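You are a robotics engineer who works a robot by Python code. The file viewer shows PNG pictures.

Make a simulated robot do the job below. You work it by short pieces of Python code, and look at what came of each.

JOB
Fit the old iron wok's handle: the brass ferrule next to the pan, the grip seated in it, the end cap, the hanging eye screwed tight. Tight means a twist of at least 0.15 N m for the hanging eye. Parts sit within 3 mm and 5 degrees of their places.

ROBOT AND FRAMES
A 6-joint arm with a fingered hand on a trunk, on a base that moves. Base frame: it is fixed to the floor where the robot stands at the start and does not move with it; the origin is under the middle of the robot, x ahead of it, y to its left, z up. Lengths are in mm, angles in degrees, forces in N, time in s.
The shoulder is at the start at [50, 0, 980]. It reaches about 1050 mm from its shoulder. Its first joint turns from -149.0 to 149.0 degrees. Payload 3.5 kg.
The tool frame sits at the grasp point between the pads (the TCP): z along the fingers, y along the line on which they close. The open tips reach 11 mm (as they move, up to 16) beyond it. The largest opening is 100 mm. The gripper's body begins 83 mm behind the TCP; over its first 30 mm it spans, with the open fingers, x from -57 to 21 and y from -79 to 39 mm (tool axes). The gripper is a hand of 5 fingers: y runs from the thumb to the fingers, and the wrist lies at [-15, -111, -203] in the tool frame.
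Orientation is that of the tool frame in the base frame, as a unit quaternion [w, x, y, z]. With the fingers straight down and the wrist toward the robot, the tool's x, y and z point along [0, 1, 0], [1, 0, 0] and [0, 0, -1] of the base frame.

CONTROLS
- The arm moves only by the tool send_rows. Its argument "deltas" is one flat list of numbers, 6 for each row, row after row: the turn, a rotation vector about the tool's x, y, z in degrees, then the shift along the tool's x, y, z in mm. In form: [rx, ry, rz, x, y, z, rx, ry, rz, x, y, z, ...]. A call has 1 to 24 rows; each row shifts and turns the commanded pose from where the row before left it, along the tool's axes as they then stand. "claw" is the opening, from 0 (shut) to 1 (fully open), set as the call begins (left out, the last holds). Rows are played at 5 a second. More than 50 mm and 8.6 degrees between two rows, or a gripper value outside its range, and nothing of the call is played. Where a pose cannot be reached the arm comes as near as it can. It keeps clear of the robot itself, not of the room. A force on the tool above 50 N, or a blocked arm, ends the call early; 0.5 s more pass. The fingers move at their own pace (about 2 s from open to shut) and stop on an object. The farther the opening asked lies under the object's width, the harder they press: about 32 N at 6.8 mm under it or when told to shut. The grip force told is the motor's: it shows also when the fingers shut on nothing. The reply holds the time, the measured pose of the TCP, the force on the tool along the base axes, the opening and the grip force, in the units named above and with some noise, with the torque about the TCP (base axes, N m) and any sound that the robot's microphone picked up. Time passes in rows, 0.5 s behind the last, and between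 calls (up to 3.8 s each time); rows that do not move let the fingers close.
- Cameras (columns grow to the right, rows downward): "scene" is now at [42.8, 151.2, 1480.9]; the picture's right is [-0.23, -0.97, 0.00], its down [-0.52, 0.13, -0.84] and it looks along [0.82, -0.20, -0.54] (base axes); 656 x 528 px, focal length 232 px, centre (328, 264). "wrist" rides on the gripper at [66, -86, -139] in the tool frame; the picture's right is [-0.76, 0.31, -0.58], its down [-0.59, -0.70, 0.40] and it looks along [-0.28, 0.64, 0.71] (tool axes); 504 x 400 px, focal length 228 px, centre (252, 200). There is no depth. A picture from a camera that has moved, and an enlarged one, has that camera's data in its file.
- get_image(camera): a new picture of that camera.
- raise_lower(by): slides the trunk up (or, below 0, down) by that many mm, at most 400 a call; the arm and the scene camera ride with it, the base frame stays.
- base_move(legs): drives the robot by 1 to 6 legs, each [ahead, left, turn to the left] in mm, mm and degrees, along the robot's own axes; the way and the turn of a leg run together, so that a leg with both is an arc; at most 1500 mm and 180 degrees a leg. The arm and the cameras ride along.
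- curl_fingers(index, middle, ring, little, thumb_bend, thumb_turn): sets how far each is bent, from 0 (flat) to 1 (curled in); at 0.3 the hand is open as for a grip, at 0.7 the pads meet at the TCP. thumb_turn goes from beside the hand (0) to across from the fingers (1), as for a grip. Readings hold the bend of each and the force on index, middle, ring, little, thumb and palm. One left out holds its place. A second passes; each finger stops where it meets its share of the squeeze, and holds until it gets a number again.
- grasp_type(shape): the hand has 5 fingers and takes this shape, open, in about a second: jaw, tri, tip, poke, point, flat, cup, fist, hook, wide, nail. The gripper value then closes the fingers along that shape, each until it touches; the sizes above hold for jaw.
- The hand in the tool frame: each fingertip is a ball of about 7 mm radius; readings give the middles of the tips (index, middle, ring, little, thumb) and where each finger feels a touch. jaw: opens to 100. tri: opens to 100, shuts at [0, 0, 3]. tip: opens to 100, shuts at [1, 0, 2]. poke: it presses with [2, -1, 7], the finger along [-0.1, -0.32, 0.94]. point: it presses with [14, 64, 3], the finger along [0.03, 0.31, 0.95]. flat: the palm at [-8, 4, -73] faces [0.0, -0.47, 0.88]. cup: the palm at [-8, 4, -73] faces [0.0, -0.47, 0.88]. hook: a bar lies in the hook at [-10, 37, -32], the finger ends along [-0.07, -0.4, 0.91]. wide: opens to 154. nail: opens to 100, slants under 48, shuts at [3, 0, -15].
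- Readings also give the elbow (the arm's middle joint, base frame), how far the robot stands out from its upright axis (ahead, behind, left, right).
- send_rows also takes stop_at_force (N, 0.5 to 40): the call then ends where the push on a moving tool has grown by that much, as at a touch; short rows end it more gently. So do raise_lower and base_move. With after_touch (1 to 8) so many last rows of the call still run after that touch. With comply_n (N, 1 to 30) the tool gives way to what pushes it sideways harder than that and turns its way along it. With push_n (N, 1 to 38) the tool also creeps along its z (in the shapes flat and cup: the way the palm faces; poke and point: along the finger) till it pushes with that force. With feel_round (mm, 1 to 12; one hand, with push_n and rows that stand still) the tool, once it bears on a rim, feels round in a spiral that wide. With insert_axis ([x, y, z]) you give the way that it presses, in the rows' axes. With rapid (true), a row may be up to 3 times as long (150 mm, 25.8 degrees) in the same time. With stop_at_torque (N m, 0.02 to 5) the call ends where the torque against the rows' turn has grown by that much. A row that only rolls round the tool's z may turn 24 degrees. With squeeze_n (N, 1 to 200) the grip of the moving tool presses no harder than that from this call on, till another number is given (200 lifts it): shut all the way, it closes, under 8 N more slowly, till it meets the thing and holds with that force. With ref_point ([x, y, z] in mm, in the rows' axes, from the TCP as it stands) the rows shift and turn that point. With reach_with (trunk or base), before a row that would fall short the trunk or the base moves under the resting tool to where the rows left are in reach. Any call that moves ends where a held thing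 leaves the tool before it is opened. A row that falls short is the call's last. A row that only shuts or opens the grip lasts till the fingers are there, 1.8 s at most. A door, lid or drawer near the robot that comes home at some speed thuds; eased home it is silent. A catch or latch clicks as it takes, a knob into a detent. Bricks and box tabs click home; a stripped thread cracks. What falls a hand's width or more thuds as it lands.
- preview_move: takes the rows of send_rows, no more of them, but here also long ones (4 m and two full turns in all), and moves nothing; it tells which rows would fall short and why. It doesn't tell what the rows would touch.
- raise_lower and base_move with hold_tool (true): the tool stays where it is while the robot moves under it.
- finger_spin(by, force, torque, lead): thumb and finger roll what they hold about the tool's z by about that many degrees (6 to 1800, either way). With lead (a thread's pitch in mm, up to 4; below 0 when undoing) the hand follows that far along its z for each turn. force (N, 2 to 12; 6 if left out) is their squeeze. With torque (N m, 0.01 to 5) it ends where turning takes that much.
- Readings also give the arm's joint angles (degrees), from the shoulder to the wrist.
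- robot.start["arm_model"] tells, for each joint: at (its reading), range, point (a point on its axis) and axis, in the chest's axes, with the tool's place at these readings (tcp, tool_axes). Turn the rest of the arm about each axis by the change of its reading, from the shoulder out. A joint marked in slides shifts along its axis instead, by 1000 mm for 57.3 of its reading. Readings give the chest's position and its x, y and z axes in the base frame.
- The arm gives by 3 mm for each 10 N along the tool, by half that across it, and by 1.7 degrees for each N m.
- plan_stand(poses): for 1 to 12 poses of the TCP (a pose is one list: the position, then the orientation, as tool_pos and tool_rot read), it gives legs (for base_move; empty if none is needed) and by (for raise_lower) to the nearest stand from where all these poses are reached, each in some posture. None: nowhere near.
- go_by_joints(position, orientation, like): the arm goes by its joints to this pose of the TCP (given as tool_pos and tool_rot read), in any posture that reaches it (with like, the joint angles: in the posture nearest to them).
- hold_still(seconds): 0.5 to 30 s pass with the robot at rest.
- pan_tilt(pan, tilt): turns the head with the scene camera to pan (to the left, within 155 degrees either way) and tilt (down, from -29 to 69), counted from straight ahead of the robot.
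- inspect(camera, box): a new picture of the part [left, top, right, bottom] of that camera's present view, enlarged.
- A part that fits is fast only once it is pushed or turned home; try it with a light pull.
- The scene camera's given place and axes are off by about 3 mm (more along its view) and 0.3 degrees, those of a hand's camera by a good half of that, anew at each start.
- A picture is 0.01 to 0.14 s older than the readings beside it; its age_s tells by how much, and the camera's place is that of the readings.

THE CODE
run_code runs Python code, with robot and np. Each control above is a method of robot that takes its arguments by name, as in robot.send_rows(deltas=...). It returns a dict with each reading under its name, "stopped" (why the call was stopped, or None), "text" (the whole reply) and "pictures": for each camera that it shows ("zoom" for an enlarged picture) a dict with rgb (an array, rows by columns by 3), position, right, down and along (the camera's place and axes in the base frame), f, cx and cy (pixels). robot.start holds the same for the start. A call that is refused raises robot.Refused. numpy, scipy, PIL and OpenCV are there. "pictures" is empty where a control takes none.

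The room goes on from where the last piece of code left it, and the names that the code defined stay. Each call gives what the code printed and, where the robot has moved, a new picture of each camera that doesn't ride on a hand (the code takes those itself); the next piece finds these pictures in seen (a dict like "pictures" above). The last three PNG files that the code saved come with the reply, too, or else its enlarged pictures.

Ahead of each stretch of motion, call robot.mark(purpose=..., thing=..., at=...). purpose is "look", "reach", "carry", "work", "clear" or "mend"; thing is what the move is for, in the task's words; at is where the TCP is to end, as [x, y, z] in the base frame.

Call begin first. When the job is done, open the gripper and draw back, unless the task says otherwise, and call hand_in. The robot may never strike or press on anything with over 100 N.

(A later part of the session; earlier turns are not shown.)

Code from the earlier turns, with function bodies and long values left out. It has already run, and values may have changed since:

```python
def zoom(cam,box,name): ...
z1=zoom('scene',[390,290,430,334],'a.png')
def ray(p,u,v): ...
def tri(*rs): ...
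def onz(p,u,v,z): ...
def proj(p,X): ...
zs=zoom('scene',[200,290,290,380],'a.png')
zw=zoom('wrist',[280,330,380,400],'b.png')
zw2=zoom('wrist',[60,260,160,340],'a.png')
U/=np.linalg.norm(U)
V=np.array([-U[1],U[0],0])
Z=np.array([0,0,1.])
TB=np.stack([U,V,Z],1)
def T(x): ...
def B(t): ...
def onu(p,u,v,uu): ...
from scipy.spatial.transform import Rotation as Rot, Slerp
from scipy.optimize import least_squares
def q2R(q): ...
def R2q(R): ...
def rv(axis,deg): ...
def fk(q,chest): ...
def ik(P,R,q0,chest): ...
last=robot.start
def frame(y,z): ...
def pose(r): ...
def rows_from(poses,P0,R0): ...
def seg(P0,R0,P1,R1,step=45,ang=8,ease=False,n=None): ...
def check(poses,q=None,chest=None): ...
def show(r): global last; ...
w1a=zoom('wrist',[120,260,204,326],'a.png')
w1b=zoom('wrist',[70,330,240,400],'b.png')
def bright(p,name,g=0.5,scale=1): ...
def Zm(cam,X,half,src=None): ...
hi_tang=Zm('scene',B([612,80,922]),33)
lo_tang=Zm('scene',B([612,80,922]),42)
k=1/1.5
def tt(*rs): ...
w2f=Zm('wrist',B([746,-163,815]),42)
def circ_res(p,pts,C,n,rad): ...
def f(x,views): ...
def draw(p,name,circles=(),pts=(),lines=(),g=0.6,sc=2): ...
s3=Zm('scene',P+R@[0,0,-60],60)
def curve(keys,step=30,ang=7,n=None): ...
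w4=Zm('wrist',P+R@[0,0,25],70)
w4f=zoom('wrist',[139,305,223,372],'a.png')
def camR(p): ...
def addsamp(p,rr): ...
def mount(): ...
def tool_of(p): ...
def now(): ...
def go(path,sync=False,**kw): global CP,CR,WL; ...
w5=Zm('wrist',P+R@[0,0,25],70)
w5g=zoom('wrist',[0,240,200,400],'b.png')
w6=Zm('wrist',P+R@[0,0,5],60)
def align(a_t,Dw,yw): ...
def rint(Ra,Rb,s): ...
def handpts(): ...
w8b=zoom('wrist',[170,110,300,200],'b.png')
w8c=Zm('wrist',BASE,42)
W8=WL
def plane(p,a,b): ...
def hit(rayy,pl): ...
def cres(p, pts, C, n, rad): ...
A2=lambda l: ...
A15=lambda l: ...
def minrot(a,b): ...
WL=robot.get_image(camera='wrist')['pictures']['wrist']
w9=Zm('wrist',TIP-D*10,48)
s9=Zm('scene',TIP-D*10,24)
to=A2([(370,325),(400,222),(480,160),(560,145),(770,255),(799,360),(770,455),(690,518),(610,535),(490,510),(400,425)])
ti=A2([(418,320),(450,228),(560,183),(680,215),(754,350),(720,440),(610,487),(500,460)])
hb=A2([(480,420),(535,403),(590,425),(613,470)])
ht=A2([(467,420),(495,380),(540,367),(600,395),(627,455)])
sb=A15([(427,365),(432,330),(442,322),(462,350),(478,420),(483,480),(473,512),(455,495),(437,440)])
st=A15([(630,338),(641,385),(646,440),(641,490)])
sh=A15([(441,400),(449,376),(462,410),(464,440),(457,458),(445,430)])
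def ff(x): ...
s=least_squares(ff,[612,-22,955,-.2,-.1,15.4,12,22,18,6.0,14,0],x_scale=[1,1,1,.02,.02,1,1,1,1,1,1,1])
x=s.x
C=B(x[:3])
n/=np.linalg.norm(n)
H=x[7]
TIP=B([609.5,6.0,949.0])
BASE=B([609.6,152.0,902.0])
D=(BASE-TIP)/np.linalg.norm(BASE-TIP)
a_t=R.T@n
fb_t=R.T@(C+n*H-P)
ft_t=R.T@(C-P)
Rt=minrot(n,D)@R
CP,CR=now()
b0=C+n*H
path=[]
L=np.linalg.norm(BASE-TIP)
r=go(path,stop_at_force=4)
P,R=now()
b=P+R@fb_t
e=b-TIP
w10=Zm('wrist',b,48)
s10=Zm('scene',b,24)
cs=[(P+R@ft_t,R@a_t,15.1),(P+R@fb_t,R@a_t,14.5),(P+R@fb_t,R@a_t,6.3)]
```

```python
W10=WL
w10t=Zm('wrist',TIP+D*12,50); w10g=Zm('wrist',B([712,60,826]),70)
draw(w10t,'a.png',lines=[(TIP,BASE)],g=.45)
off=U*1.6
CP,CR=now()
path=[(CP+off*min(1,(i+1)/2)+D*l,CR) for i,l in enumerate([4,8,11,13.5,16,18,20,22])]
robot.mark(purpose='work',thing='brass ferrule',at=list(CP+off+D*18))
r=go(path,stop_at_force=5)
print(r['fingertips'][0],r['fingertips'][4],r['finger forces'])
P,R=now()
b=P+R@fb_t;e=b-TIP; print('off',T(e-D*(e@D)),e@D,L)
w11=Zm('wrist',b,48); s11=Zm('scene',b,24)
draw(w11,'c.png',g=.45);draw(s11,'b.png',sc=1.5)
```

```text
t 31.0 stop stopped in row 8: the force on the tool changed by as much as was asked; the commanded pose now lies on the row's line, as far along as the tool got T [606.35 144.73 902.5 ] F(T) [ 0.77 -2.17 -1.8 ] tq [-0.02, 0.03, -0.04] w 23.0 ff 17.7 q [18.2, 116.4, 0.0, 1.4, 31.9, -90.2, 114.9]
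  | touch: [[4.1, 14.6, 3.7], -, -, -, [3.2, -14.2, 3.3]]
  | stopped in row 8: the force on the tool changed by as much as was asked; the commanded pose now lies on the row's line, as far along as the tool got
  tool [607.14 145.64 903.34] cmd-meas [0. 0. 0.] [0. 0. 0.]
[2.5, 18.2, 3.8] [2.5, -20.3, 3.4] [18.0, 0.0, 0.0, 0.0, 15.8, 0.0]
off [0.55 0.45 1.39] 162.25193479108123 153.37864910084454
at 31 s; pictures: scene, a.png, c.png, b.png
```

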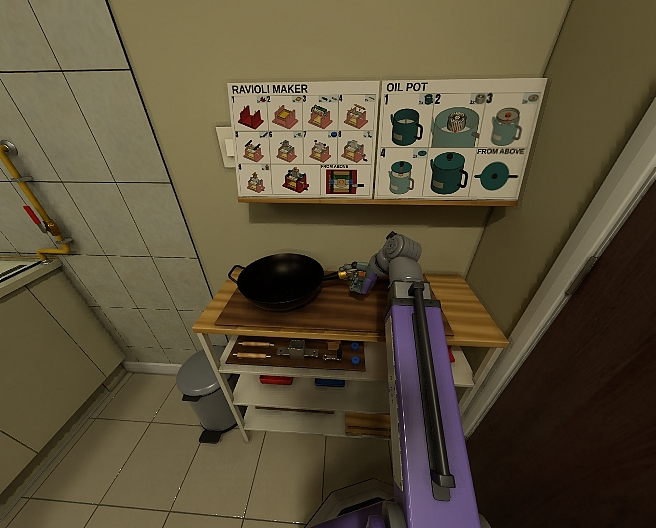

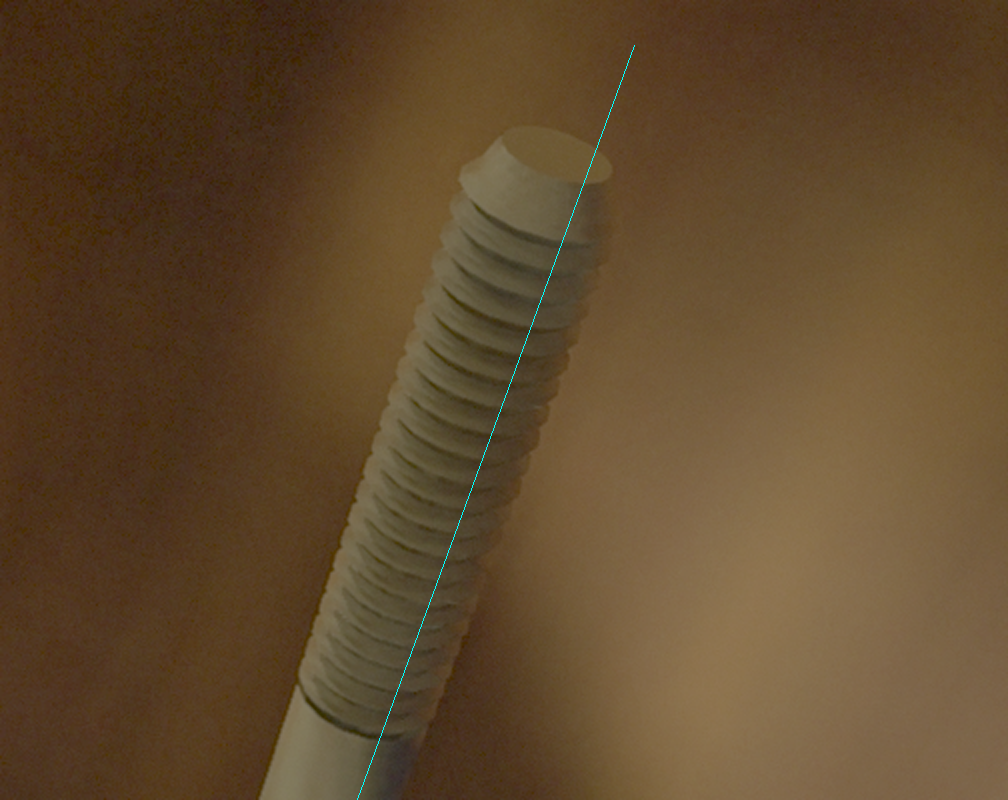

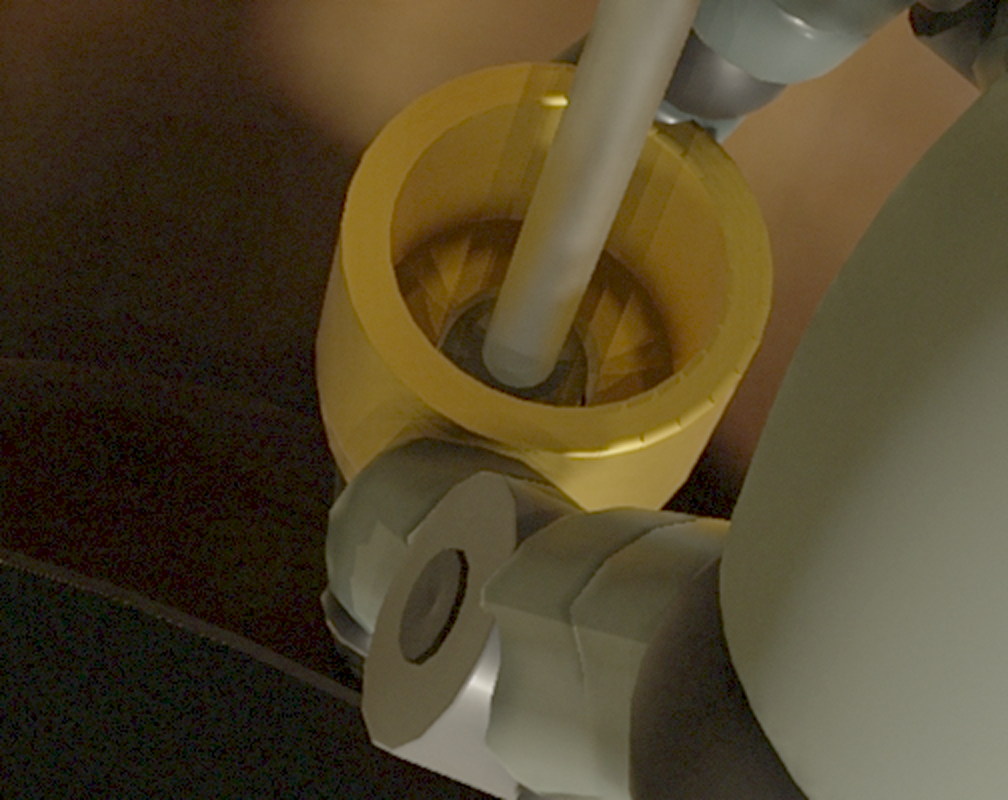

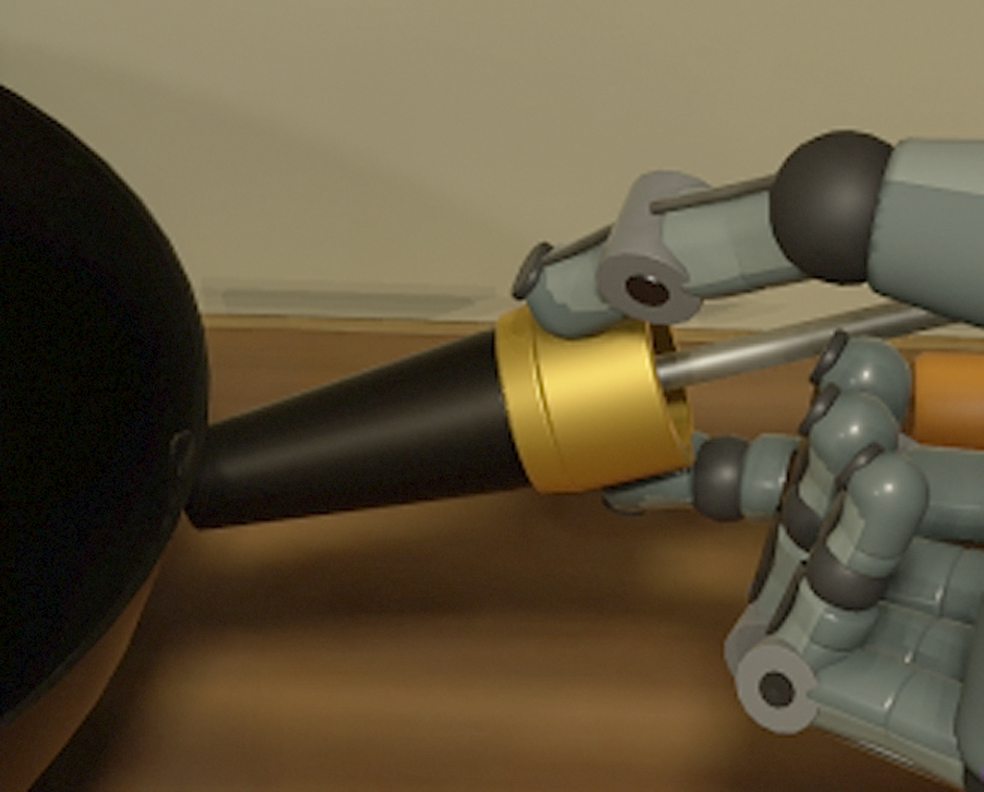

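```python
P,R=now()
sh_=Zm('scene',P+R@[0,-60,-120],52)
ax=np.array([0,0.602,0.798]);wr=np.array([-15,-111,-203.])
cs=[(P+R@(wr+ax*l),R@ax,40) for l in (65,100)]
draw(sh_,'a.png',circles=cs,pts=[P+R@wr,P+R@[66,-86,-139]],sc=1.5)
draw(w10g,'b.png',g=.5)
draw(s3,'c.png',sc=1.5)
print('tip',tt(ray(w10t,557/2,155/2),ray(w9,495/2,458/2)),tt(ray(w10t,557/2,155/2),ray(s9,425/1.5,416/1.5)))
```

```text
tip (array([610.18,   9.61, 946.49]), array([0.66, 0.66])) (array([609.72,   7.14, 949.49]), array([2.54, 2.54]))
at 31 s; pictures: a.png, b.png, c.png
```

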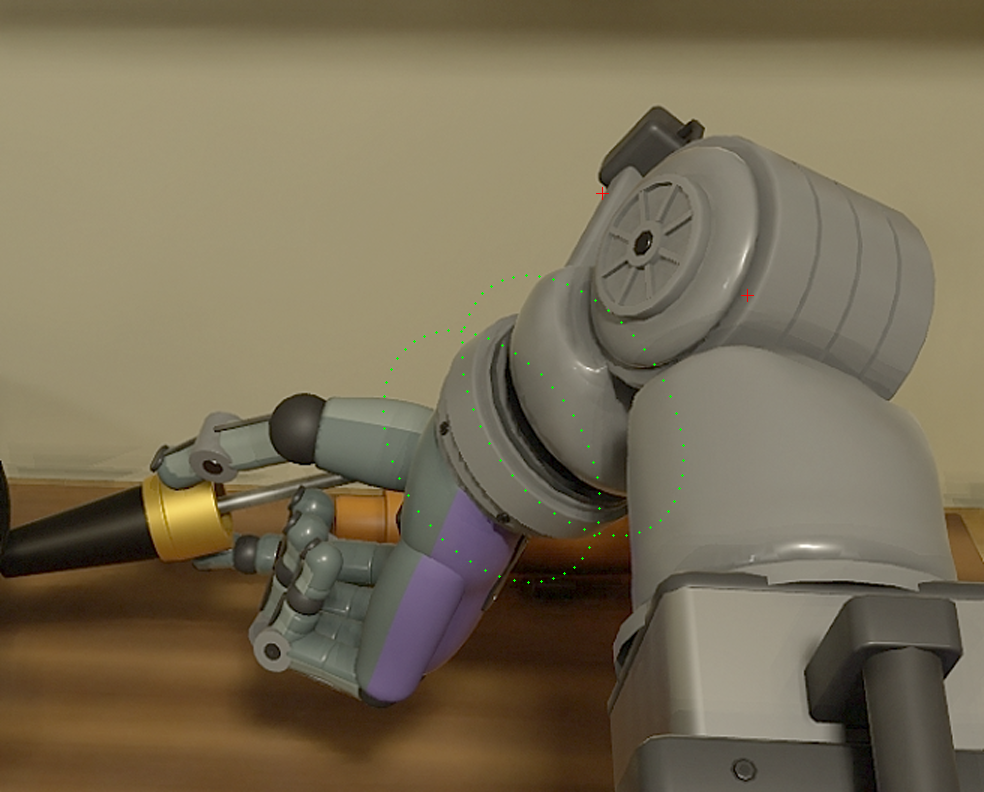

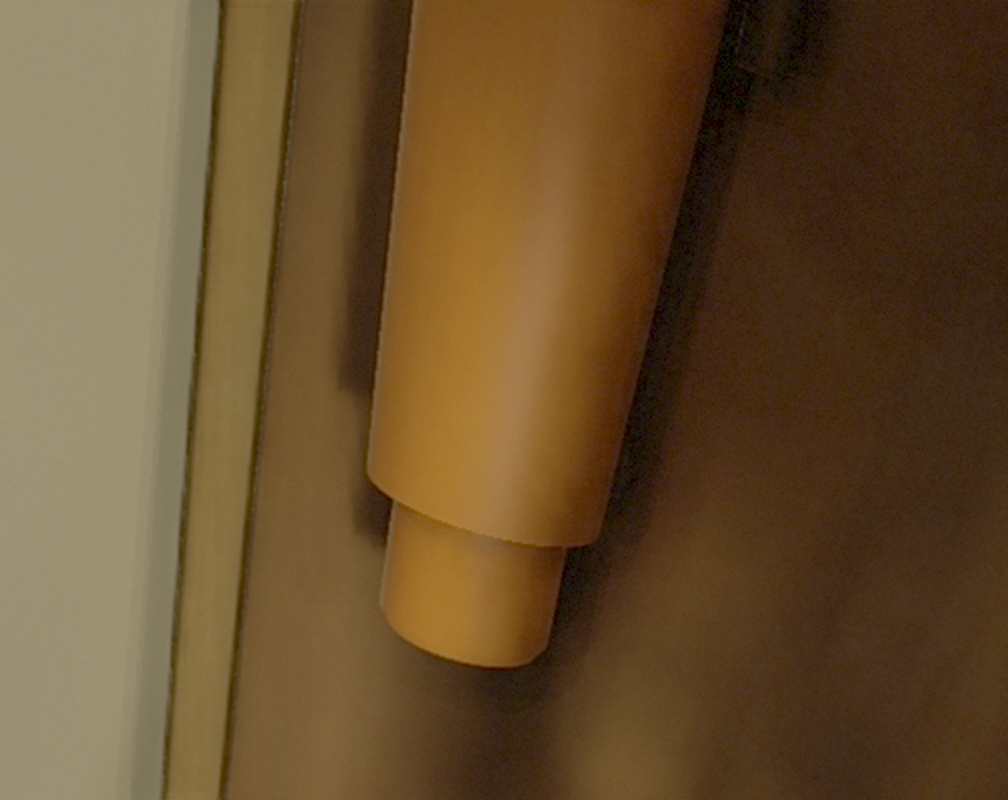

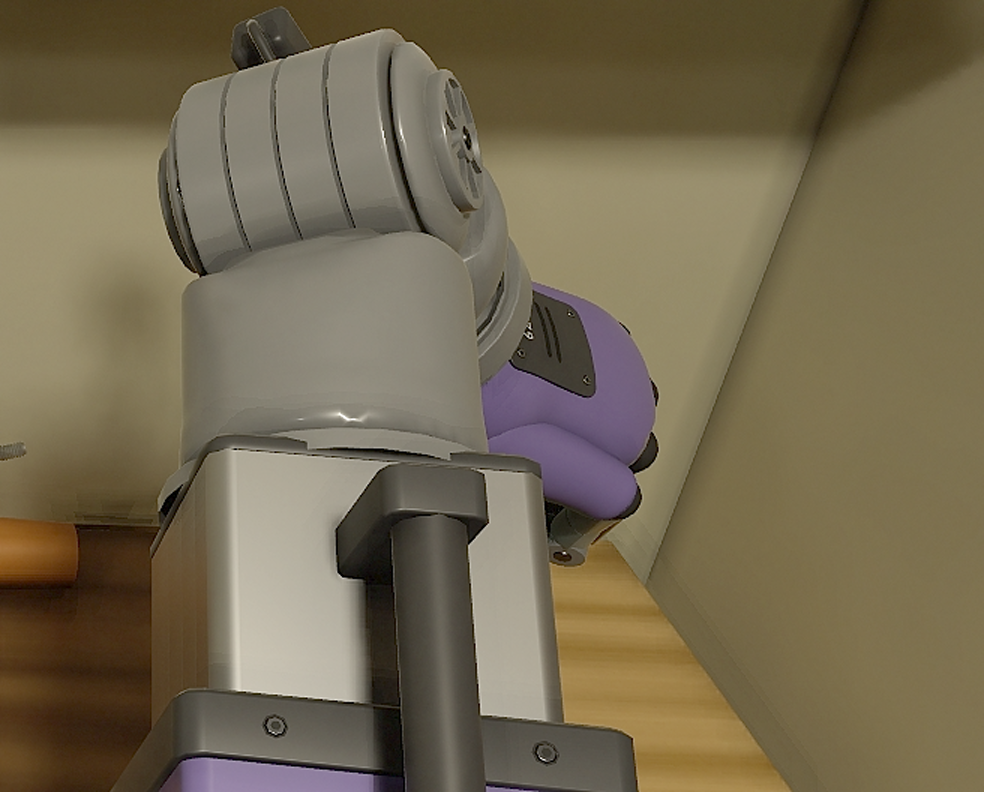

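```python
TIP=B([610.2,9.0,947.2]);BASE=B([610.3,153,901.0]);D=(BASE-TIP)/np.linalg.norm(BASE-TIP)
def line(a,b,n,r): return [list(np.array(a)+(np.array(b)-np.array(a))*t)+[r] for t in np.linspace(0,1,n)]
def hand(op,shape='jaw'):
    h=op/2+7; S=[]
    pip=30+op*0.22
    S+=line([2,h,3],[7,pip,-32],4,9)+line([7,pip,-32],[10,26,-78],4,11)
    for xx,zz in ((-11,0),(-28,-3),(-44,-18)):
        if shape=='jaw' or (shape=='tri' and xx==-11): S+=line([xx,h,3+zz],[xx,pip,-32+zz*.5],4,9)+line([xx,pip,-32+zz*.5],[xx,26,-78],4,11)
        else: S+=line([xx*.85,-14,-40],[xx,20,-22+zz*.5],4,9)+line([xx,20,-22+zz*.5],[xx,26,-78],4,11)
    S+=line([0,-h,3],[0,-h-6,-18],2,10)+line([0,-h-6,-18],[0,-h*.5-28,-48],3,10)+line([0,-h*.5-28,-48],[-3,-42,-100],4,15)
    for xx in (4,-17,-38): S+=line([xx,18,-90],[xx*.6-6,-45,-125],4,20)
    for l,rad in ((72,36),(90,36),(50,30)):
        for t in np.linspace(0,2*np.pi,14,endpoint=False):
            S.append(list(wr+ax*l+rad*(np.cos(t)*np.array([1,0,0])+np.sin(t)*np.array([0,.798,-.602])))+[3])
    cam=np.array([66,-86,-139.]);al=np.array([-0.28,0.64,0.71])
    S+=[list(cam-al*12)+[20]]+line(cam-al*25,wr+ax*75,4,7)
    return np.array(S)
def dseg(X,a,b):
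    t=np.clip((X-a)@(b-a)/((b-a)@(b-a)),0,1);return np.linalg.norm(X-a-t[:,None]*(b-a),axis=1)
def dbox(X,lo,hi): return np.linalg.norm(np.maximum(0,np.maximum(np.array(lo)-X,X-np.array(hi))),axis=1)
OBS=dict(tang=lambda X:dseg(X,T(TIP),T(BASE))-3, ferr=lambda X:dseg(X,T(BASE-D*2),T(BASE+D*50))-16,
 wall=lambda X:777-X[:,0], side=lambda X:X[:,1]+333, ledge=lambda X:dbox(X,[655,-340,1113],[790,470,1420]), board=lambda X:X[:,2]-808.3,
 eye=lambda X:dseg(X,np.array([617,-81,815.]),np.array([617,-81,846.]))-18,
 wok=lambda X:np.linalg.norm(np.maximum(0,np.stack([np.linalg.norm(X[:,:2]-[610,355],axis=1)-152,X[:,2]-895],1)),axis=1))
def clear(poses,op,shape='jaw',extra=None,q=None,chest=None):
    S=hand(op,shape)
    if extra is not None: S=np.r_[S,extra]
    q=last['joint angles'] if q is None else q; chest=np.array(last['chest position']) if chest is None else chest
    for P,R in poses:
        q,e=ik(P,R,q,chest); X=(P+S[:,:3]@R.T)@TB; rad=S[:,3]
        _,_,pts=fk(q,chest); W_=pts[5]; fa=(W_-pts[1])/np.linalg.norm(W_-pts[1]); j6=np.cross(fa,R@ax);j6/=np.linalg.norm(j6)
        E=np.array([list(W_+j6*s)+[40] for s in (-25,0,25)]+[list(W_-fa*s)+[52] for s in (60,110,160,220,280)])
        X=np.r_[X,E[:,:3]@TB];rad=np.r_[rad,E[:,3]]
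        c={k:(f(X)-rad).min() for k,f in OBS.items()}
        print(T(P).round(0),'q',np.r_[q[:2].round(0),q[3].round(1),q[4:].round(0)],{k:int(v) for k,v in c.items() if v<30})
clear([now()],50,'tip')
for tilt,lean,vv in ((0,0,15),(5,0,15),(5,6,15),(4,8,15),(8,0,15)):
    Rg=rv(V,tilt)@rv(U,lean)@frame(U,-Z); print(tilt,lean,T(Rg[:,2])); clear([(B([712.5,vv,826])-Rg@[0,0,3],Rg),(B([712.5,vv,856])-Rg@[0,0,3],Rg)],48)
```

```text
[607. 146. 903.] q [ 18.  116.    1.4  32.  -90.  115. ] {'tang': 13, 'ferr': 6}
0 0 [ 0.  0. -1.]
[713.  15. 829.] q [ 18.  110.    6.3   1.  -73.   -1. ] {'tang': 3, 'wall': 12, 'board': 7}
[713.  15. 859.] q [ 18.  113.    6.9   1.  -76.   -1. ] {'tang': 21, 'wall': 12}
5 0 [-0.09  0.   -1.  ]
[713.  15. 829.] q [ 18.  110.    7.4   1.  -78.   -1. ] {'tang': 16, 'wall': 9, 'board': 5}
[713.  15. 859.] q [ 18. 113.   8.   1. -81.  -1.] {'wall': 9, 'ledge': 14}
5 6 [-0.09  0.1  -0.99]
[713.  15. 829.] q [ 21.  110.    7.4   7.  -78.   -1. ] {'tang': 20, 'wall': 9, 'board': 4}
[713.  15. 859.] q [ 21. 113.   8.   7. -81.  -0.] {'wall': 9, 'ledge': 14}
4 8 [-0.07  0.14 -0.99]
[713.  15. 829.] q [ 21.  110.    7.2   9.  -77.   -1. ] {'tang': 20, 'wall': 10, 'board': 5}
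[713.  15. 859.] q [ 21.  112.    7.8   9.  -80.   -0. ] {'wall': 10, 'ledge': 19}
8 0 [-0.14  0.   -0.99]
[713.  15. 829.] q [ 18.  110.    8.1   1.  -81.   -1. ] {'tang': 25, 'wall': 7, 'board': 4}
[713.  15. 859.] q [ 18.  113.    8.7   1.  -84.   -1. ] {'wall': 7, 'ledge': 4}
at 31 s; pictures: none, as the robot has not moved
```

```python
Rg=rv(V,4)@rv(U,5)@frame(U,-Z)
CP,CR=now()
keys=[(CP,CR),(CP-U*16-D*24+Z*1,CR),(B([574,92,935]),rint(CR,Rg,0.12)),(B([580,62,985]),rint(CR,Rg,0.45)),(B([630,35,992]),rint(CR,Rg,0.85)),(B([664,24,945]),Rg)]
path=curve(keys,step=18,ang=7.5)
print(len(path));clear(path,52,'tip')
clear(path[-1:],100,'jaw')
clear(curve([path[-1],(B([695,19,890]),Rg),(B([710,18,858]),Rg)],step=15),60,'jaw')
```

```text
19
[597. 132. 908.] q [ 20. 117.   1.  33. -92. 114.] {'tang': 21, 'ferr': 13}
[588. 118. 914.] q [ 22.  119.    0.9  33.  -94.  112. ] {'tang': 22, 'ferr': 23}
[579. 104. 924.] q [ 23.  120.    1.2  32.  -97.  105. ] {'tang': 22}
[574.  92. 935.] q [  24.   122.     1.7   31.  -100.    99. ] {'tang': 19}
[574.  85. 945.] q [  25.   123.     2.5   30.  -102.    92. ] {'tang': 12}
[575.  78. 957.] q [  25.   124.     3.3   28.  -104.    86. ] {'tang': 4}
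[576.  73. 969.] q [  25.   125.     4.1   26.  -105.    79. ] {'tang': 5}
[578.  68. 978.] q [  24.   126.     4.8   24.  -106.    72. ] {'tang': 13}
[579.  63. 984.] q [  24.   127.     5.4   21.  -106.    65. ] {'tang': 16}
[582.  59. 986.] q [  24.   127.     5.8   19.  -106.    57. ] {'tang': 18}
[588.  54. 988.] q [  23.   127.     6.2   17.  -105.    50. ] {'tang': 20}
[595.  50. 990.] q [  23.   127.     6.7   15.  -104.    43. ] {'tang': 24}
[604.  45. 991.] q [  22.   127.     7.2   13.  -103.    36. ] {}
[614.  41. 991.] q [  21.   127.     7.6   11.  -101.    29. ] {'ledge': 21}
[624.  37. 992.] q [  21.   127.     7.9    9.  -100.    22. ] {'ledge': 12}
[633.  34. 991.] q [ 20.  127.    8.2   8.  -98.   16. ] {'ledge': 6}
[643.  30. 982.] q [ 20.  125.    8.1   7.  -95.   11. ] {'tang': 29, 'ledge': 9}
[653.  27. 965.] q [ 20.  124.    7.9   6.  -92.    6. ] {'tang': 12, 'ledge': 13}
[664.  24. 945.] q [ 20.  122.    7.6   5.  -89.    1. ] {'tang': 7, 'ledge': 14}
[664.  24. 945.] q [ 20.  122.    7.6   5.  -89.    1. ] {'tang': -8, 'ledge': 14}
[671.  23. 933.] q [ 20.  121.    7.6   5.  -88.    1. ] {'tang': 8, 'ledge': 13}
[678.  21. 921.] q [ 20.  119.    7.6   5.  -86.    0. ] {'tang': 13, 'ledge': 20}
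[685.  20. 909.] q [ 20.  118.    7.6   5.  -85.    0. ] {'tang': 16, 'ledge': 23}
[692.  19. 896.] q [ 20.  117.    7.6   5.  -84.    0. ] {'tang': 20, 'wall': 28, 'ledge': 20}
[698.  19. 884.] q [ 20.  115.    7.6   6.  -82.   -0. ] {'tang': 28, 'wall': 22, 'ledge': 16}
[704.  18. 871.] q [ 20.  114.    7.6   6.  -81.   -0. ] {'wall': 16, 'ledge': 17}
[710.  18. 858.] q [ 20.  113.    7.6   6.  -80.   -0. ] {'tang': 29, 'wall': 10, 'ledge': 21}
at 31 s; pictures: none, as the robot has not moved
```

```python
keys=[(CP,CR),(CP-U*16-D*24+Z*1,CR),(B([578,60,932]),rint(CR,Rg,0.08)),(B([583,-5,950]),rint(CR,Rg,0.4)),(B([612,-38,945]),rint(CR,Rg,0.75)),(B([655,-34,915]),Rg)]
path=curve(keys,step=22,ang=7.8)
print(len(path));clear(path,52,'tip')
clear(path[-1:],100,'jaw')
clear(curve([path[-1],(B([690,-12,880]),Rg),(B([708,14,858]),Rg)],step=15),60,'jaw')
```

```text
19
[594. 129. 909.] q [ 20.  118.    0.9  33.  -92.  114. ] {'tang': 21, 'ferr': 14}
[587. 111. 916.] q [ 23.  119.    0.9  33.  -95.  111. ] {'tang': 23, 'ferr': 29}
[582.  90. 923.] q [ 25.  120.    1.2  34.  -97.  107. ] {'tang': 25}
[579.  70. 929.] q [ 28.  120.    1.5  34.  -99.  103. ] {'tang': 26}
[578.  53. 934.] q [  29.   121.     2.1   34.  -101.    97. ] {'tang': 26}
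[578.  38. 939.] q [  31.   121.     2.9   32.  -103.    88. ] {'tang': 23}
[579.  24. 944.] q [  32.   122.     3.6   30.  -105.    80. ] {'tang': 20}
[581.  11. 947.] q [  32.   123.     4.2   28.  -105.    72. ] {'tang': 18}
[582.   0. 950.] q [  33.   123.     4.7   26.  -106.    65. ] {'tang': 19}
[584.  -8. 950.] q [  33.   123.     5.1   24.  -106.    57. ] {'tang': 24}
[587. -17. 950.] q [  33.   123.     5.5   22.  -105.    49. ] {}
[592. -25. 949.] q [  32.   123.     5.8   20.  -104.    42. ] {}
[598. -31. 948.] q [  32.   123.     6.1   18.  -103.    35. ] {}
[604. -36. 947.] q [  31.   123.     6.4   16.  -101.    28. ] {}
[611. -38. 945.] q [ 31.  123.    6.5  15.  -99.   21. ] {}
[620. -38. 942.] q [ 29.  123.    6.6  13.  -97.   14. ] {}
[630. -38. 935.] q [ 28.  122.    6.6  11.  -94.    8. ] {}
[642. -36. 925.] q [ 27.  121.    6.6  10.  -91.    1. ] {}
[655. -34. 915.] q [ 26.  120.    6.5   9.  -87.   -5. ] {}
[655. -34. 915.] q [ 26.  120.    6.5   9.  -87.   -5. ] {}
[665. -30. 906.] q [ 25.  118.    6.7   8.  -86.   -5. ] {'tang': 27}
[674. -25. 897.] q [ 25.  117.    6.9   8.  -85.   -4. ] {'tang': 25}
[682. -19. 889.] q [ 24.  116.    7.1   8.  -84.   -4. ] {'tang': 25, 'ledge': 29}
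[689. -13. 881.] q [ 23.  115.    7.2   7.  -83.   -3. ] {'tang': 29, 'ledge': 24}
[696.  -5. 873.] q [ 22.  114.    7.3   7.  -82.   -2. ] {'wall': 24, 'ledge': 21}
[702.   4. 865.] q [ 21.  114.    7.4   6.  -81.   -2. ] {'wall': 17, 'ledge': 21}
[708.  14. 858.] q [ 20.  113.    7.5   6.  -80.   -1. ] {'tang': 28, 'wall': 12, 'ledge': 22}
at 31 s; pictures: none, as the robot has not moved
```

```python
robot.mark(purpose='clear',thing='brass ferrule',at=list(path[3][0]))
full=[(CP,CR)]*3+path
print(robot.preview_move(deltas=rows_from(full,CP,CR))['text'][:200])
r=go(full[:7],claw=0.54)
robot.mark(purpose='reach',thing='grip',at=list(B([712.5,18,829])))
r=go(full[7:])
s12=Zm('scene',BASE,24);draw(s12,'a.png',sc=1.5)
bright(WL,'b.png',.5,2)
```

```text
every row is in reach
fingertips at the last pose, as now bent (base frame): [[634.0, -227.0, 909.0], [601.0, -233.0, 963.0], [593.0, -247.0, 967.0], [592.0, -257.0, 975.0], [597.0, -216.0, 913.0]]
t 33.9 stop None T [577.11  70.03 928.5 ] F(T) [0.82 0.04 0.9 ] tq [0.0, 0.02, 0.0] w 57.4 ff 0.0 q [27.9, 120.5, 0.0, 1.4, 34.1, -99.3, 102.5]
  tool [577.76  69.94 928.54] cmd-meas [0.81 0.07 0.43] [ 0.16 -0.27  0.09]
t 37.4 stop None T [655.22 -33.59 915.3 ] F(T) [ 0.52 -0.68 -0.5 ] tq [0.0, -0.01, 0.0] w 57.4 ff 0.1 q [26.2, 119.6, 0.0, 6.5, 8.9, -87.3, -5.2]
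  tool [654.56 -34.29 913.98] cmd-meas [0.44 0.29 1.02] [0.12 0.06 0.12]
at 37 s; pictures: scene, a.png, b.png
```

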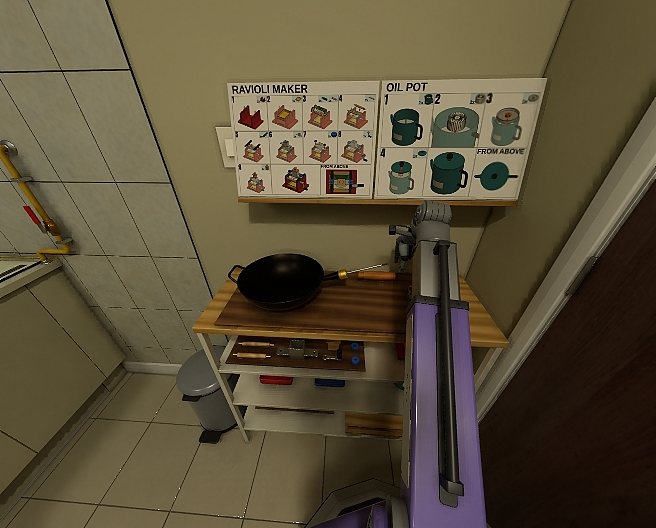

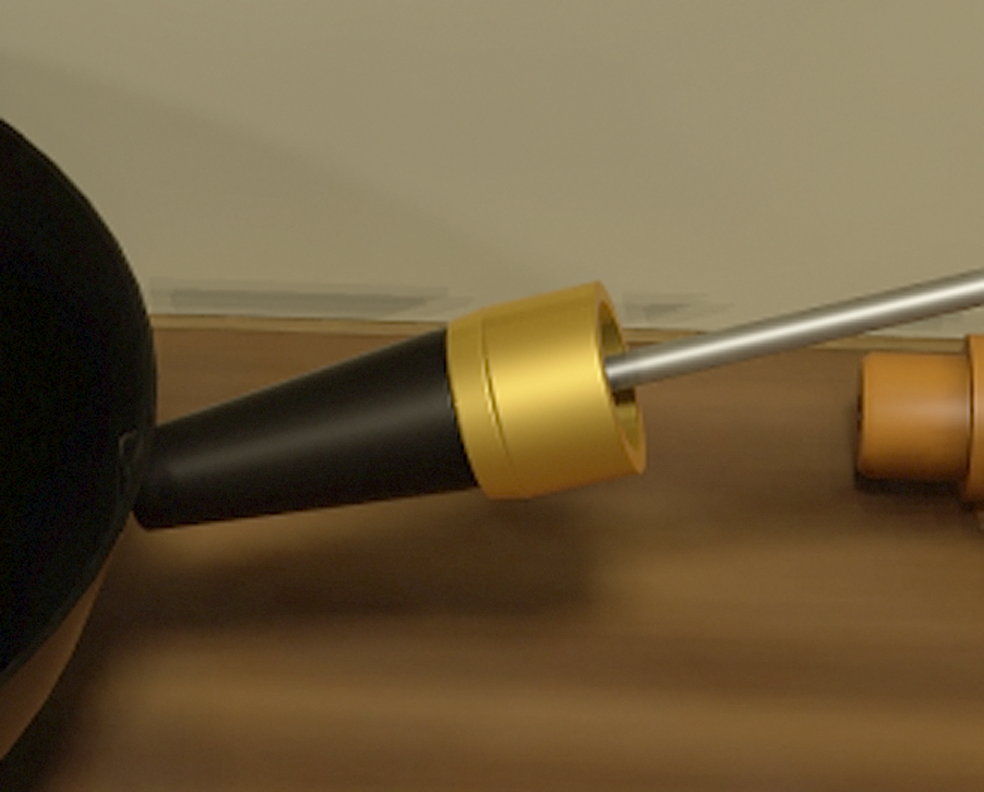

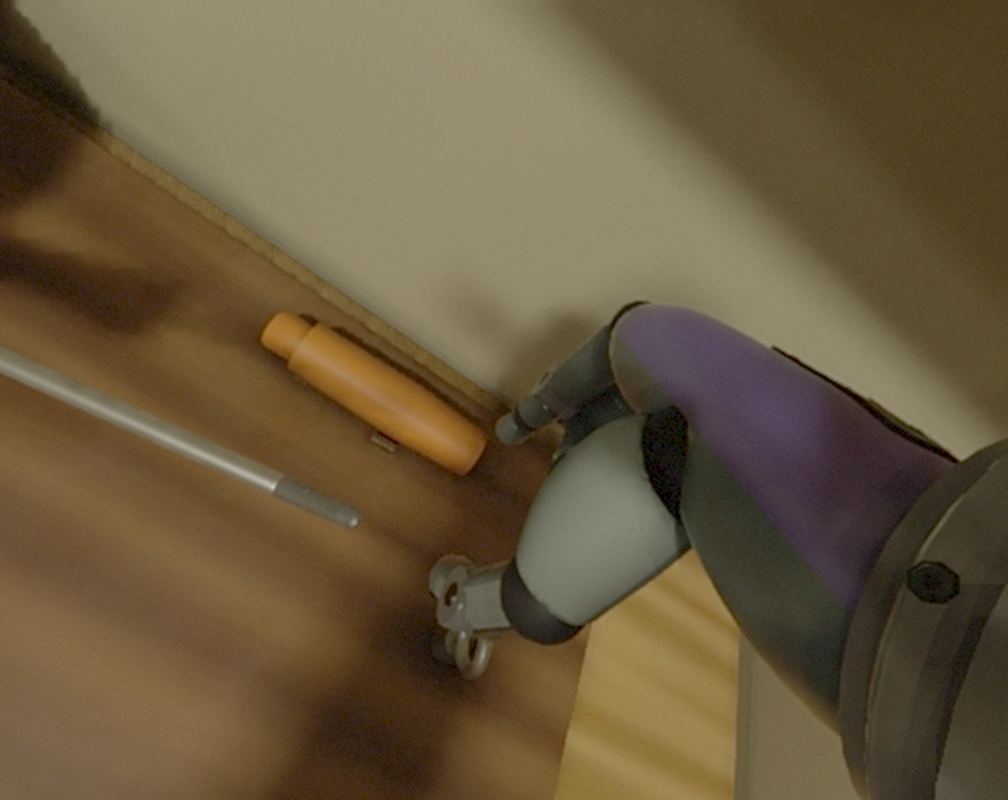

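```python
W12=WL
w12g=zoom('wrist',[120,140,255,247],'a.png');draw(w12g,'a.png')
w12t=zoom('wrist',[110,215,194,282],'b.png');draw(w12t,'b.png')
s12g=Zm('scene',B([660,10,880]),36);draw(s12g,'c.png',sc=1.5)
```

```text
at 37 s; pictures: a.png, b.png, c.png
```

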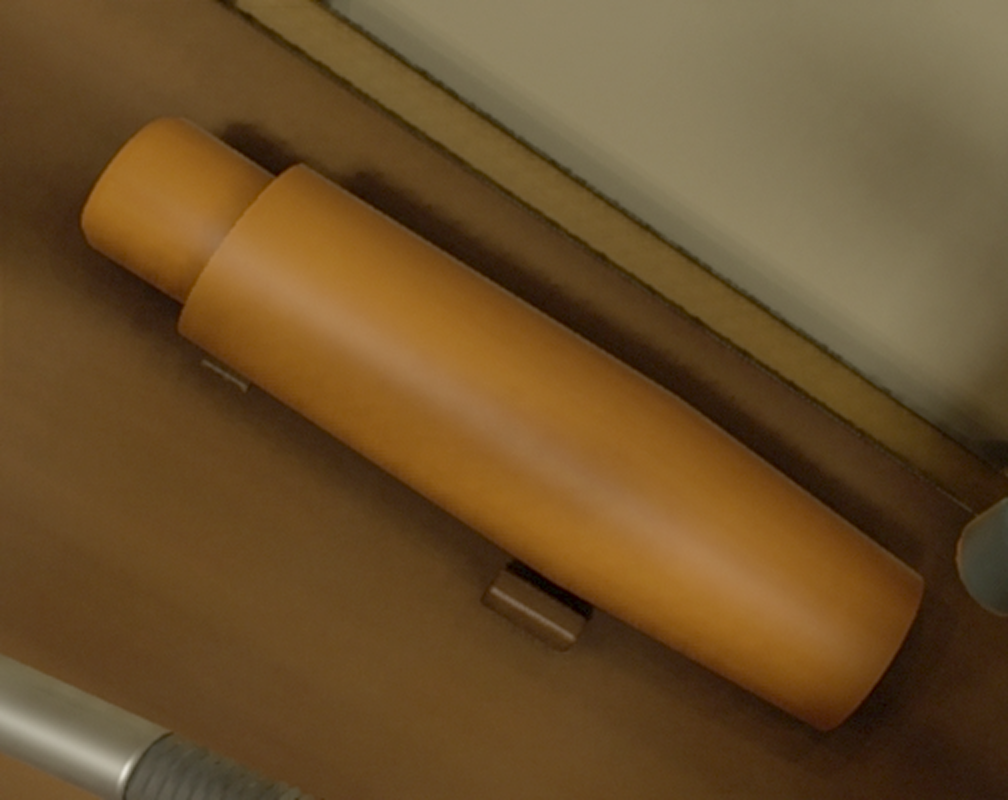

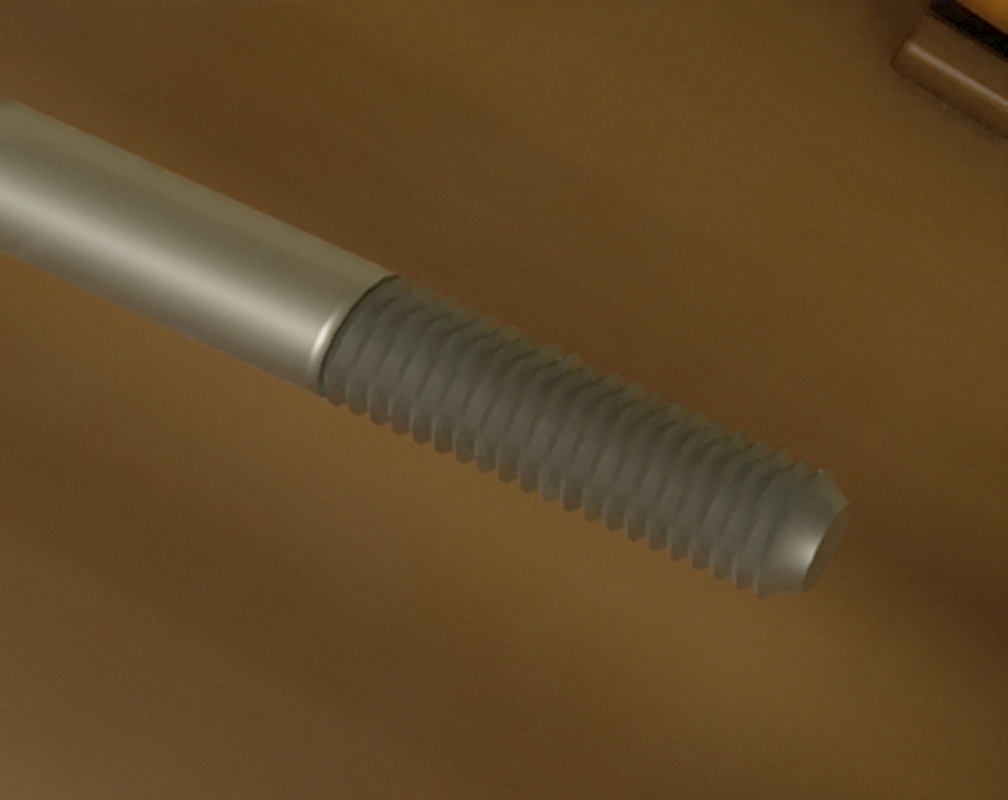

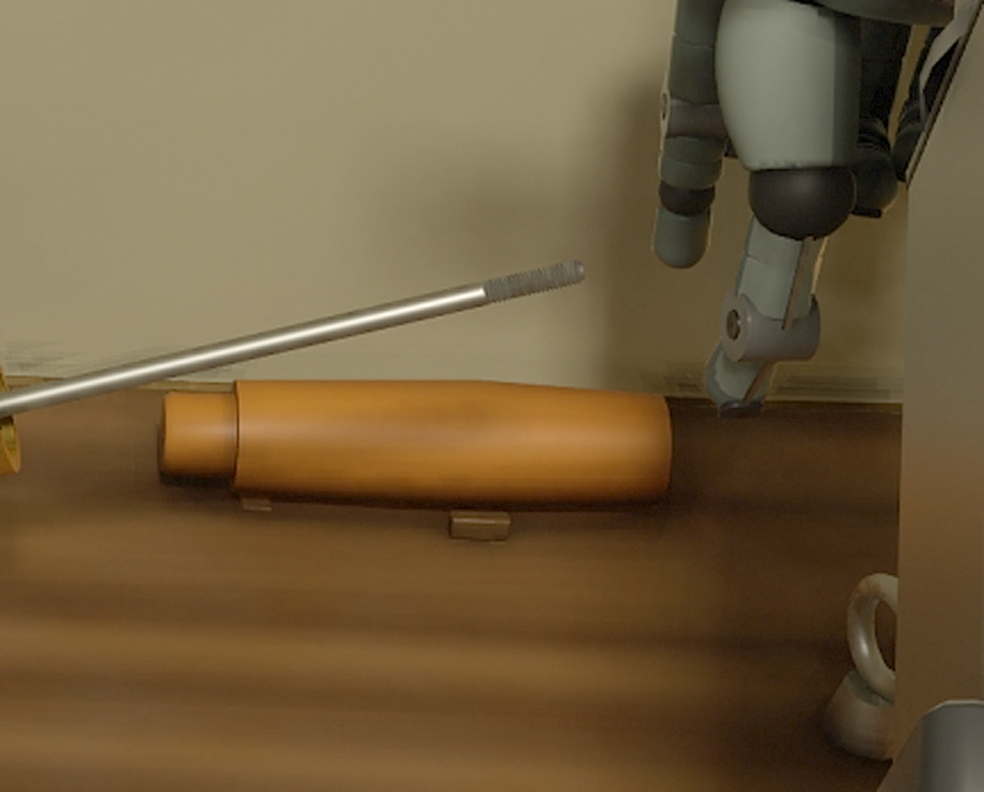

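```python
FE=dict(
tip=[(w10t,557/2,155/2,.1),(w12t,827/2,548/2,.1),(w9,495/2,458/2,.6),(hi_tang,834*k,327*k,.4),(lo_tang,788*k,324.3*k,.4),(s12g,583*k,270*k,.4)],
thr=[(w12t,359/2,334/2,.15),(w10t,362/2,708/2,.2),(lo_tang,705*k,342.5*k,.4),(hi_tang,739*k,345.5*k,.4),(s12g,484*k,292*k,.4)],
base=[(w8c,515/2,445/2,.4),(w9,308/2,733/2,.4),(lo_tang,227*k,454.5*k,.4),(hi_tang,194*k,453*k,.4),(w11,521/2,357/2,.4)],
bBR=[(w1a,236,128,.6),(w4,331/2,325/2,.4),(W8,362/2,57/2,1.2)],
butt=[(w8b,234/2,377/2,.3),(w5g,911/2,283/2,.4),(w12g,876/2,652/2,.4),(w1b,390/2,617/2,.7),(s12g,664*k,447*k,1.)],
shoulder=[(w12g,242/2,248/2,.4),(w10g,485/2,508/2,.4),(s12g,235*k,437*k,.7)],
tenon=[(zw,244,214,.6),(s12g,161*k,433*k,.7),(w12g,132/2,180/2,.8),(w10g,465/2,625/2,.8)],
f1=[(w2f,490/2,465/2,.3),(w1a,259.5,190,.4),(z1,582*k,231*k,.4)],
f2=[(w4f,507.5/2,420/2,.4),(w5,470/2,396/2,.3),(w6,528/2,352/2,.3)],
bFL=[(zs,220,384,1),(zw2,234,311,1)],tFL=[(zs,103,403,1),(zw2,54,186,1)])
def iswrist(p): return p['rgb'].shape[1]==504
def corr(p,e):
    Rc=camR(p); Rn=Rc@Rot.from_rotvec(np.radians(e[:3])).as_matrix()
    q=dict(p);q['position']=p['position']+Rc@e[3:];q['right'],q['down'],q['along']=Rn.T;return q
names=list(FE)
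X0=[tri(*[ray(p,u,v) for p,u,v,_ in FE[n_]])[0] for n_ in names]
def ba(x):
    ew,es=x[:6],x[6:12];out=[ew[:3]/.2,ew[3:]/1.7,es[:3]/.3,es[3:]/[3,3,5]]
    for i,n_ in enumerate(names):
        X=x[12+3*i:15+3*i]
        for p,u,v,sg in FE[n_]:
            q=corr(p,ew if iswrist(p) else es); dep=(X-q['position'])@q['along']
            out.append((proj(q,X)-[u,v])*dep/q['f']/np.hypot(sg,.15))
    return np.concatenate(out)
s=least_squares(ba,np.r_[np.zeros(12),np.concatenate(X0)],loss='soft_l1',f_scale=1.5)
EW,ES=s.x[:6],s.x[6:12];print(EW,ES,'rms',np.sqrt((s.fun**2).mean()))
cov=np.linalg.inv(s.jac.T@s.jac);print(np.sqrt(np.diag(cov))[:15])
FP={n_:s.x[12+3*i:15+3*i] for i,n_ in enumerate(names)}
for n_ in names: print(n_,T(FP[n_]))
print(np.round(s.fun[12:],1))
d=FP['base']-FP['tip'];print(np.linalg.norm(d),T(d/np.linalg.norm(d))*100)
```

```text
[ 0.16 -0.02  0.03 -0.35 -1.77 -1.58] [ 0.14 -0.38  0.16  1.38  2.3  -2.42] rms 0.7730586704032623
[0.07 0.07 0.07 0.25 0.3  0.39 0.15 0.11 0.12 1.69 2.13 1.37 0.32 0.17
 0.59]
tip [611.87   7.45 946.44]
thr [611.86  28.54 939.9 ]
base [611.37 154.35 899.29]
bBR [ 760.67 -171.42  807.56]
butt [713.66 -45.01 827.42]
shoulder [712.72  70.72 827.47]
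tenon [714.98  89.59 824.13]
f1 [ 736.19 -151.63  831.77]
f2 [735.74 -86.15 831.95]
bFL [463.29 530.14 805.17]
tFL [453.   596.42 796.5 ]
[ 0.2  0.5  0.3  0.  -1.5 -0.2  0.3 -0.4  0.4  0.4 -0.3  0.4 -0.2 -0.3
  0.2 -0.1 -0.   0.5  0.1 -0.7  0.4  0.2  0.1 -0.2 -0.9  0.9  0.4 -0.2
 -1.1 -0.   1.2 -1.2  0.7 -0.4 -0.   0.5 -2.7  0.1  0.  -0.3 -1.6  0.
  0.6  0.4  0.6 -0.3 -0.9 -0.  -0.4  0.1  0.3 -0.8 -0.8 -0.9  0.2  0.1
  0.6  1.8  0.1 -0.8 -0.6  0.6  0.7  0.4 -1.  -0.2  0.2 -0.3 -0.5 -0.2
 -0.4  3.8  0.6 -1.5 -0.2  0.1  0.2  0.  -0.2  0.1  0.2  0.1]
154.2878906205494 [ -0.33  95.21 -30.56]
at 37 s; pictures: none, as the robot has not moved
```

```python
TIP,BASE=FP['tip'],FP['base'];D=B([-0.002,0.9515,-0.3075]);D/=np.linalg.norm(D)
_Zm=Zm
def Zm(cam,X,half): return corr(_Zm(cam,X,half),EW if cam=='wrist' else ES)
r=show(robot.grasp_type(shape='jaw'));print(r['fingertips'])
GP=B([713.3,20,827.4])
Pg=GP-Rg@[0,0,3]
pre=Pg-Rg@[0,0,32]
path=curve([(CP,CR),(B([686,-14,884]),Rg),(pre,Rg)],step=11)
clear(path,70)
r=go(path,claw=0.49)
print(r['fingertips'])
P,R=now()
w13=Zm('wrist',P+R@[10,0,25],110)
draw(w13,'a.png',pts=[P+R@np.array(t) for t in r['fingertips']],lines=[(FP['butt'],FP['shoulder'])])
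```

```text
t 38.3 stop None T [655.26 -33.36 915.4 ] F(T) [-0.1  -0.35 -0.7 ] tq [0.03, 0.02, 0.02] w 99.3 ff 0.1 q [26.1, 119.6, 0.0, 6.5, 8.9, -87.3, -5.1]
[[5.8, 56.4, -0.4], [-11.1, 53.8, 3.9], [-28.2, 49.2, 3.1], [-44.4, 45.3, -16.2], [-0.5, -57.7, 3.7]]
[662. -30. 907.] q [ 26.  119.    6.6   8.  -86.   -5. ] {'tang': 25}
[669. -26. 900.] q [ 25.  118.    6.7   8.  -85.   -4. ] {'tang': 21}
[676. -22. 893.] q [ 24.  117.    6.9   8.  -84.   -4. ] {'tang': 20}
[683. -17. 887.] q [ 24. 116.   7.   8. -84.  -3.] {'tang': 20, 'ledge': 29}
[689. -11. 881.] q [ 23.  115.    7.2   7.  -83.   -3. ] {'tang': 23, 'wall': 28, 'ledge': 24}
[696.  -5. 876.] q [ 22.  115.    7.4   7.  -82.   -2. ] {'tang': 28, 'wall': 22, 'ledge': 20}
[703.   2. 871.] q [ 22.  114.    7.6   6.  -81.   -2. ] {'wall': 15, 'ledge': 17}
[709.   9. 866.] q [ 21.  113.    7.8   6.  -81.   -1. ] {'wall': 8, 'ledge': 15}
[716.  17. 862.] q [ 20. 113.   8.   6. -80.  -0.] {'wall': 2, 'ledge': 14}
t 40.8 stop None T [715.54  16.56 862.  ] F(T) [ 1.21  0.48 -0.2 ] tq [-0.02, 0.04, 0.02] w 49.2 ff 0.2 q [20.1, 112.9, 0.0, 8.0, 5.6, -79.9, -0.6]
  tool [716.76  17.33 862.18] cmd-meas [-1.03 -0.38 -0.  ] [ 0.05  0.09 -0.  ]
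[[6.3, 30.4, 4.3], [-11.3, 32.1, 3.4], [-27.3, 31.9, -0.6], [-42.5, 34.5, -12.9], [0.8, -33.0, 2.6]]
at 41 s; pictures: scene, a.png
```

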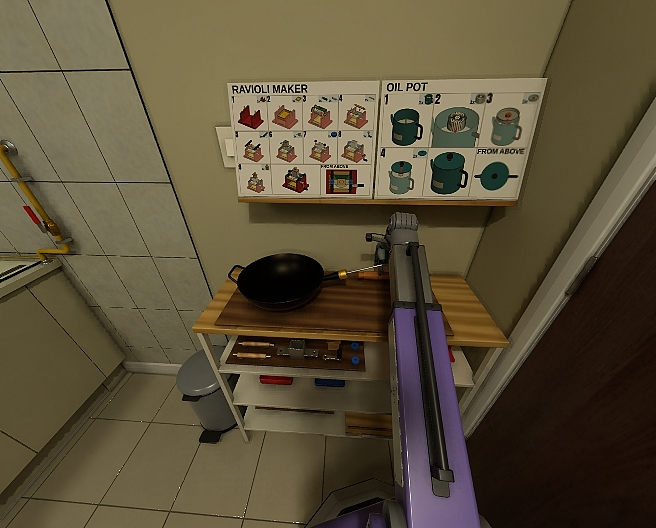

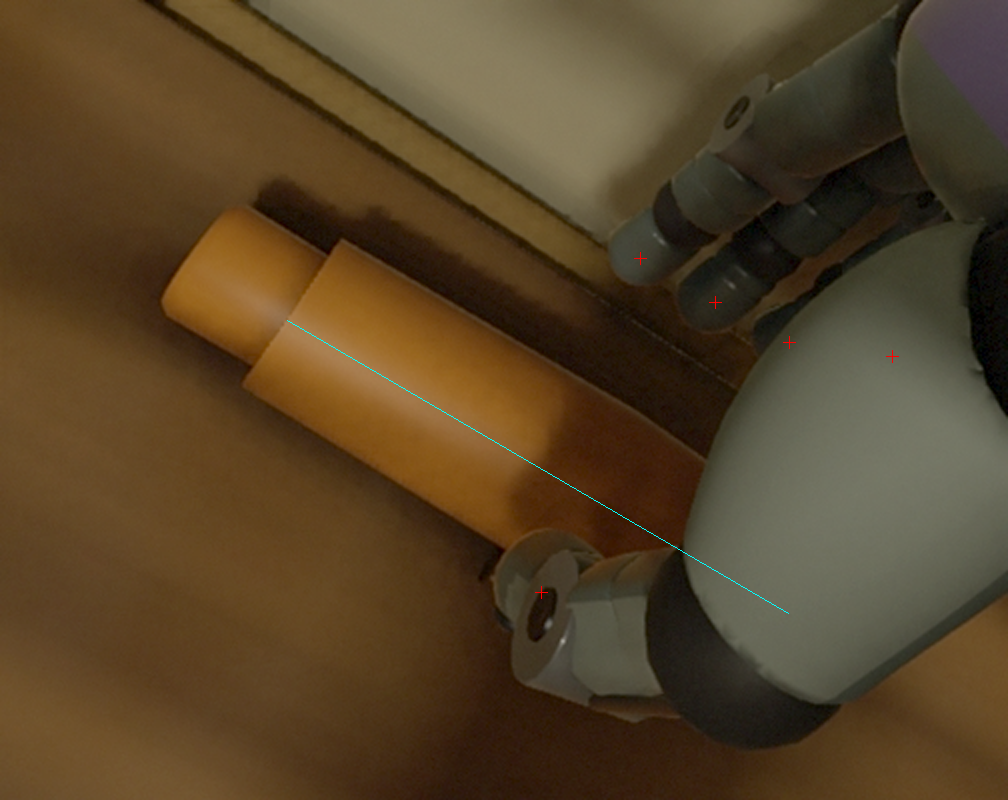

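```python
print(T(onz(w13,294/2,313/2,827.4)))
GP=B([714.0,20,827.0]);Pg=GP-Rg@[0,0,3]
path=seg(CP,CR,Pg,Rg,step=9)
r=go(path,stop_at_force=6)
if r['stopped'] is None:
    r=go([(CP,CR)],claw=0.0,squeeze_n=22)
    print(r['fingertips'],r['finger forces'])
P,R=now()
w14=Zm('wrist',P+R@[25,0,3],110)
draw(w14,'a.png',pts=[P+R@np.array(t) for t in r['fingertips']],lines=[(FP['butt'],FP['shoulder'])])
s14=Zm('scene',B([700,20,850]),36);draw(s14,'b.png',sc=1.5)
```

```text
[714.47  70.49 827.4 ]
t 42.4 stop None T [714.89  19.71 829.9 ] F(T) [-0.46 -0.87  0.2 ] tq [0.01, -0.03, 0.02] w 49.2 ff 0.0 q [19.9, 110.0, 0.0, 7.2, 5.6, -77.0, -0.7]
  tool [714.59  19.43 828.56] cmd-meas [-0.38  0.31  1.42] [ 0.14  0.16 -0.04]
t 44.1 stop None T [714.89  19.71 829.9 ] F(T) [ 0.61 -0.96  0.8 ] tq [-0.01, -0.05, -0.01] w 22.4 ff 21.9 q [19.9, 110.0, 0.0, 7.2, 5.6, -77.0, -0.7]
  | mean force: [0.37, -0.15, -0.01]
  | touch: [[7.5, 14.0, 3.9], [-11.3, 13.8, 4.7], [-26.5, 10.7, -0.2], -, [1.3, -18.7, 3.1]]
  tool [714.62  19.42 828.67] cmd-meas [-0.41  0.32  1.32] [ 0.14  0.16 -0.04]
[[5.9, 19.3, 4.4], [-10.6, 18.2, 3.9], [-27.8, 16.4, -0.3], [-42.7, 14.6, -10.5], [2.1, -23.3, 2.9]] [11.5, 7.3, 2.8, 0.0, 20.4, 0.0]
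at 44 s; pictures: scene, a.png, b.png
```

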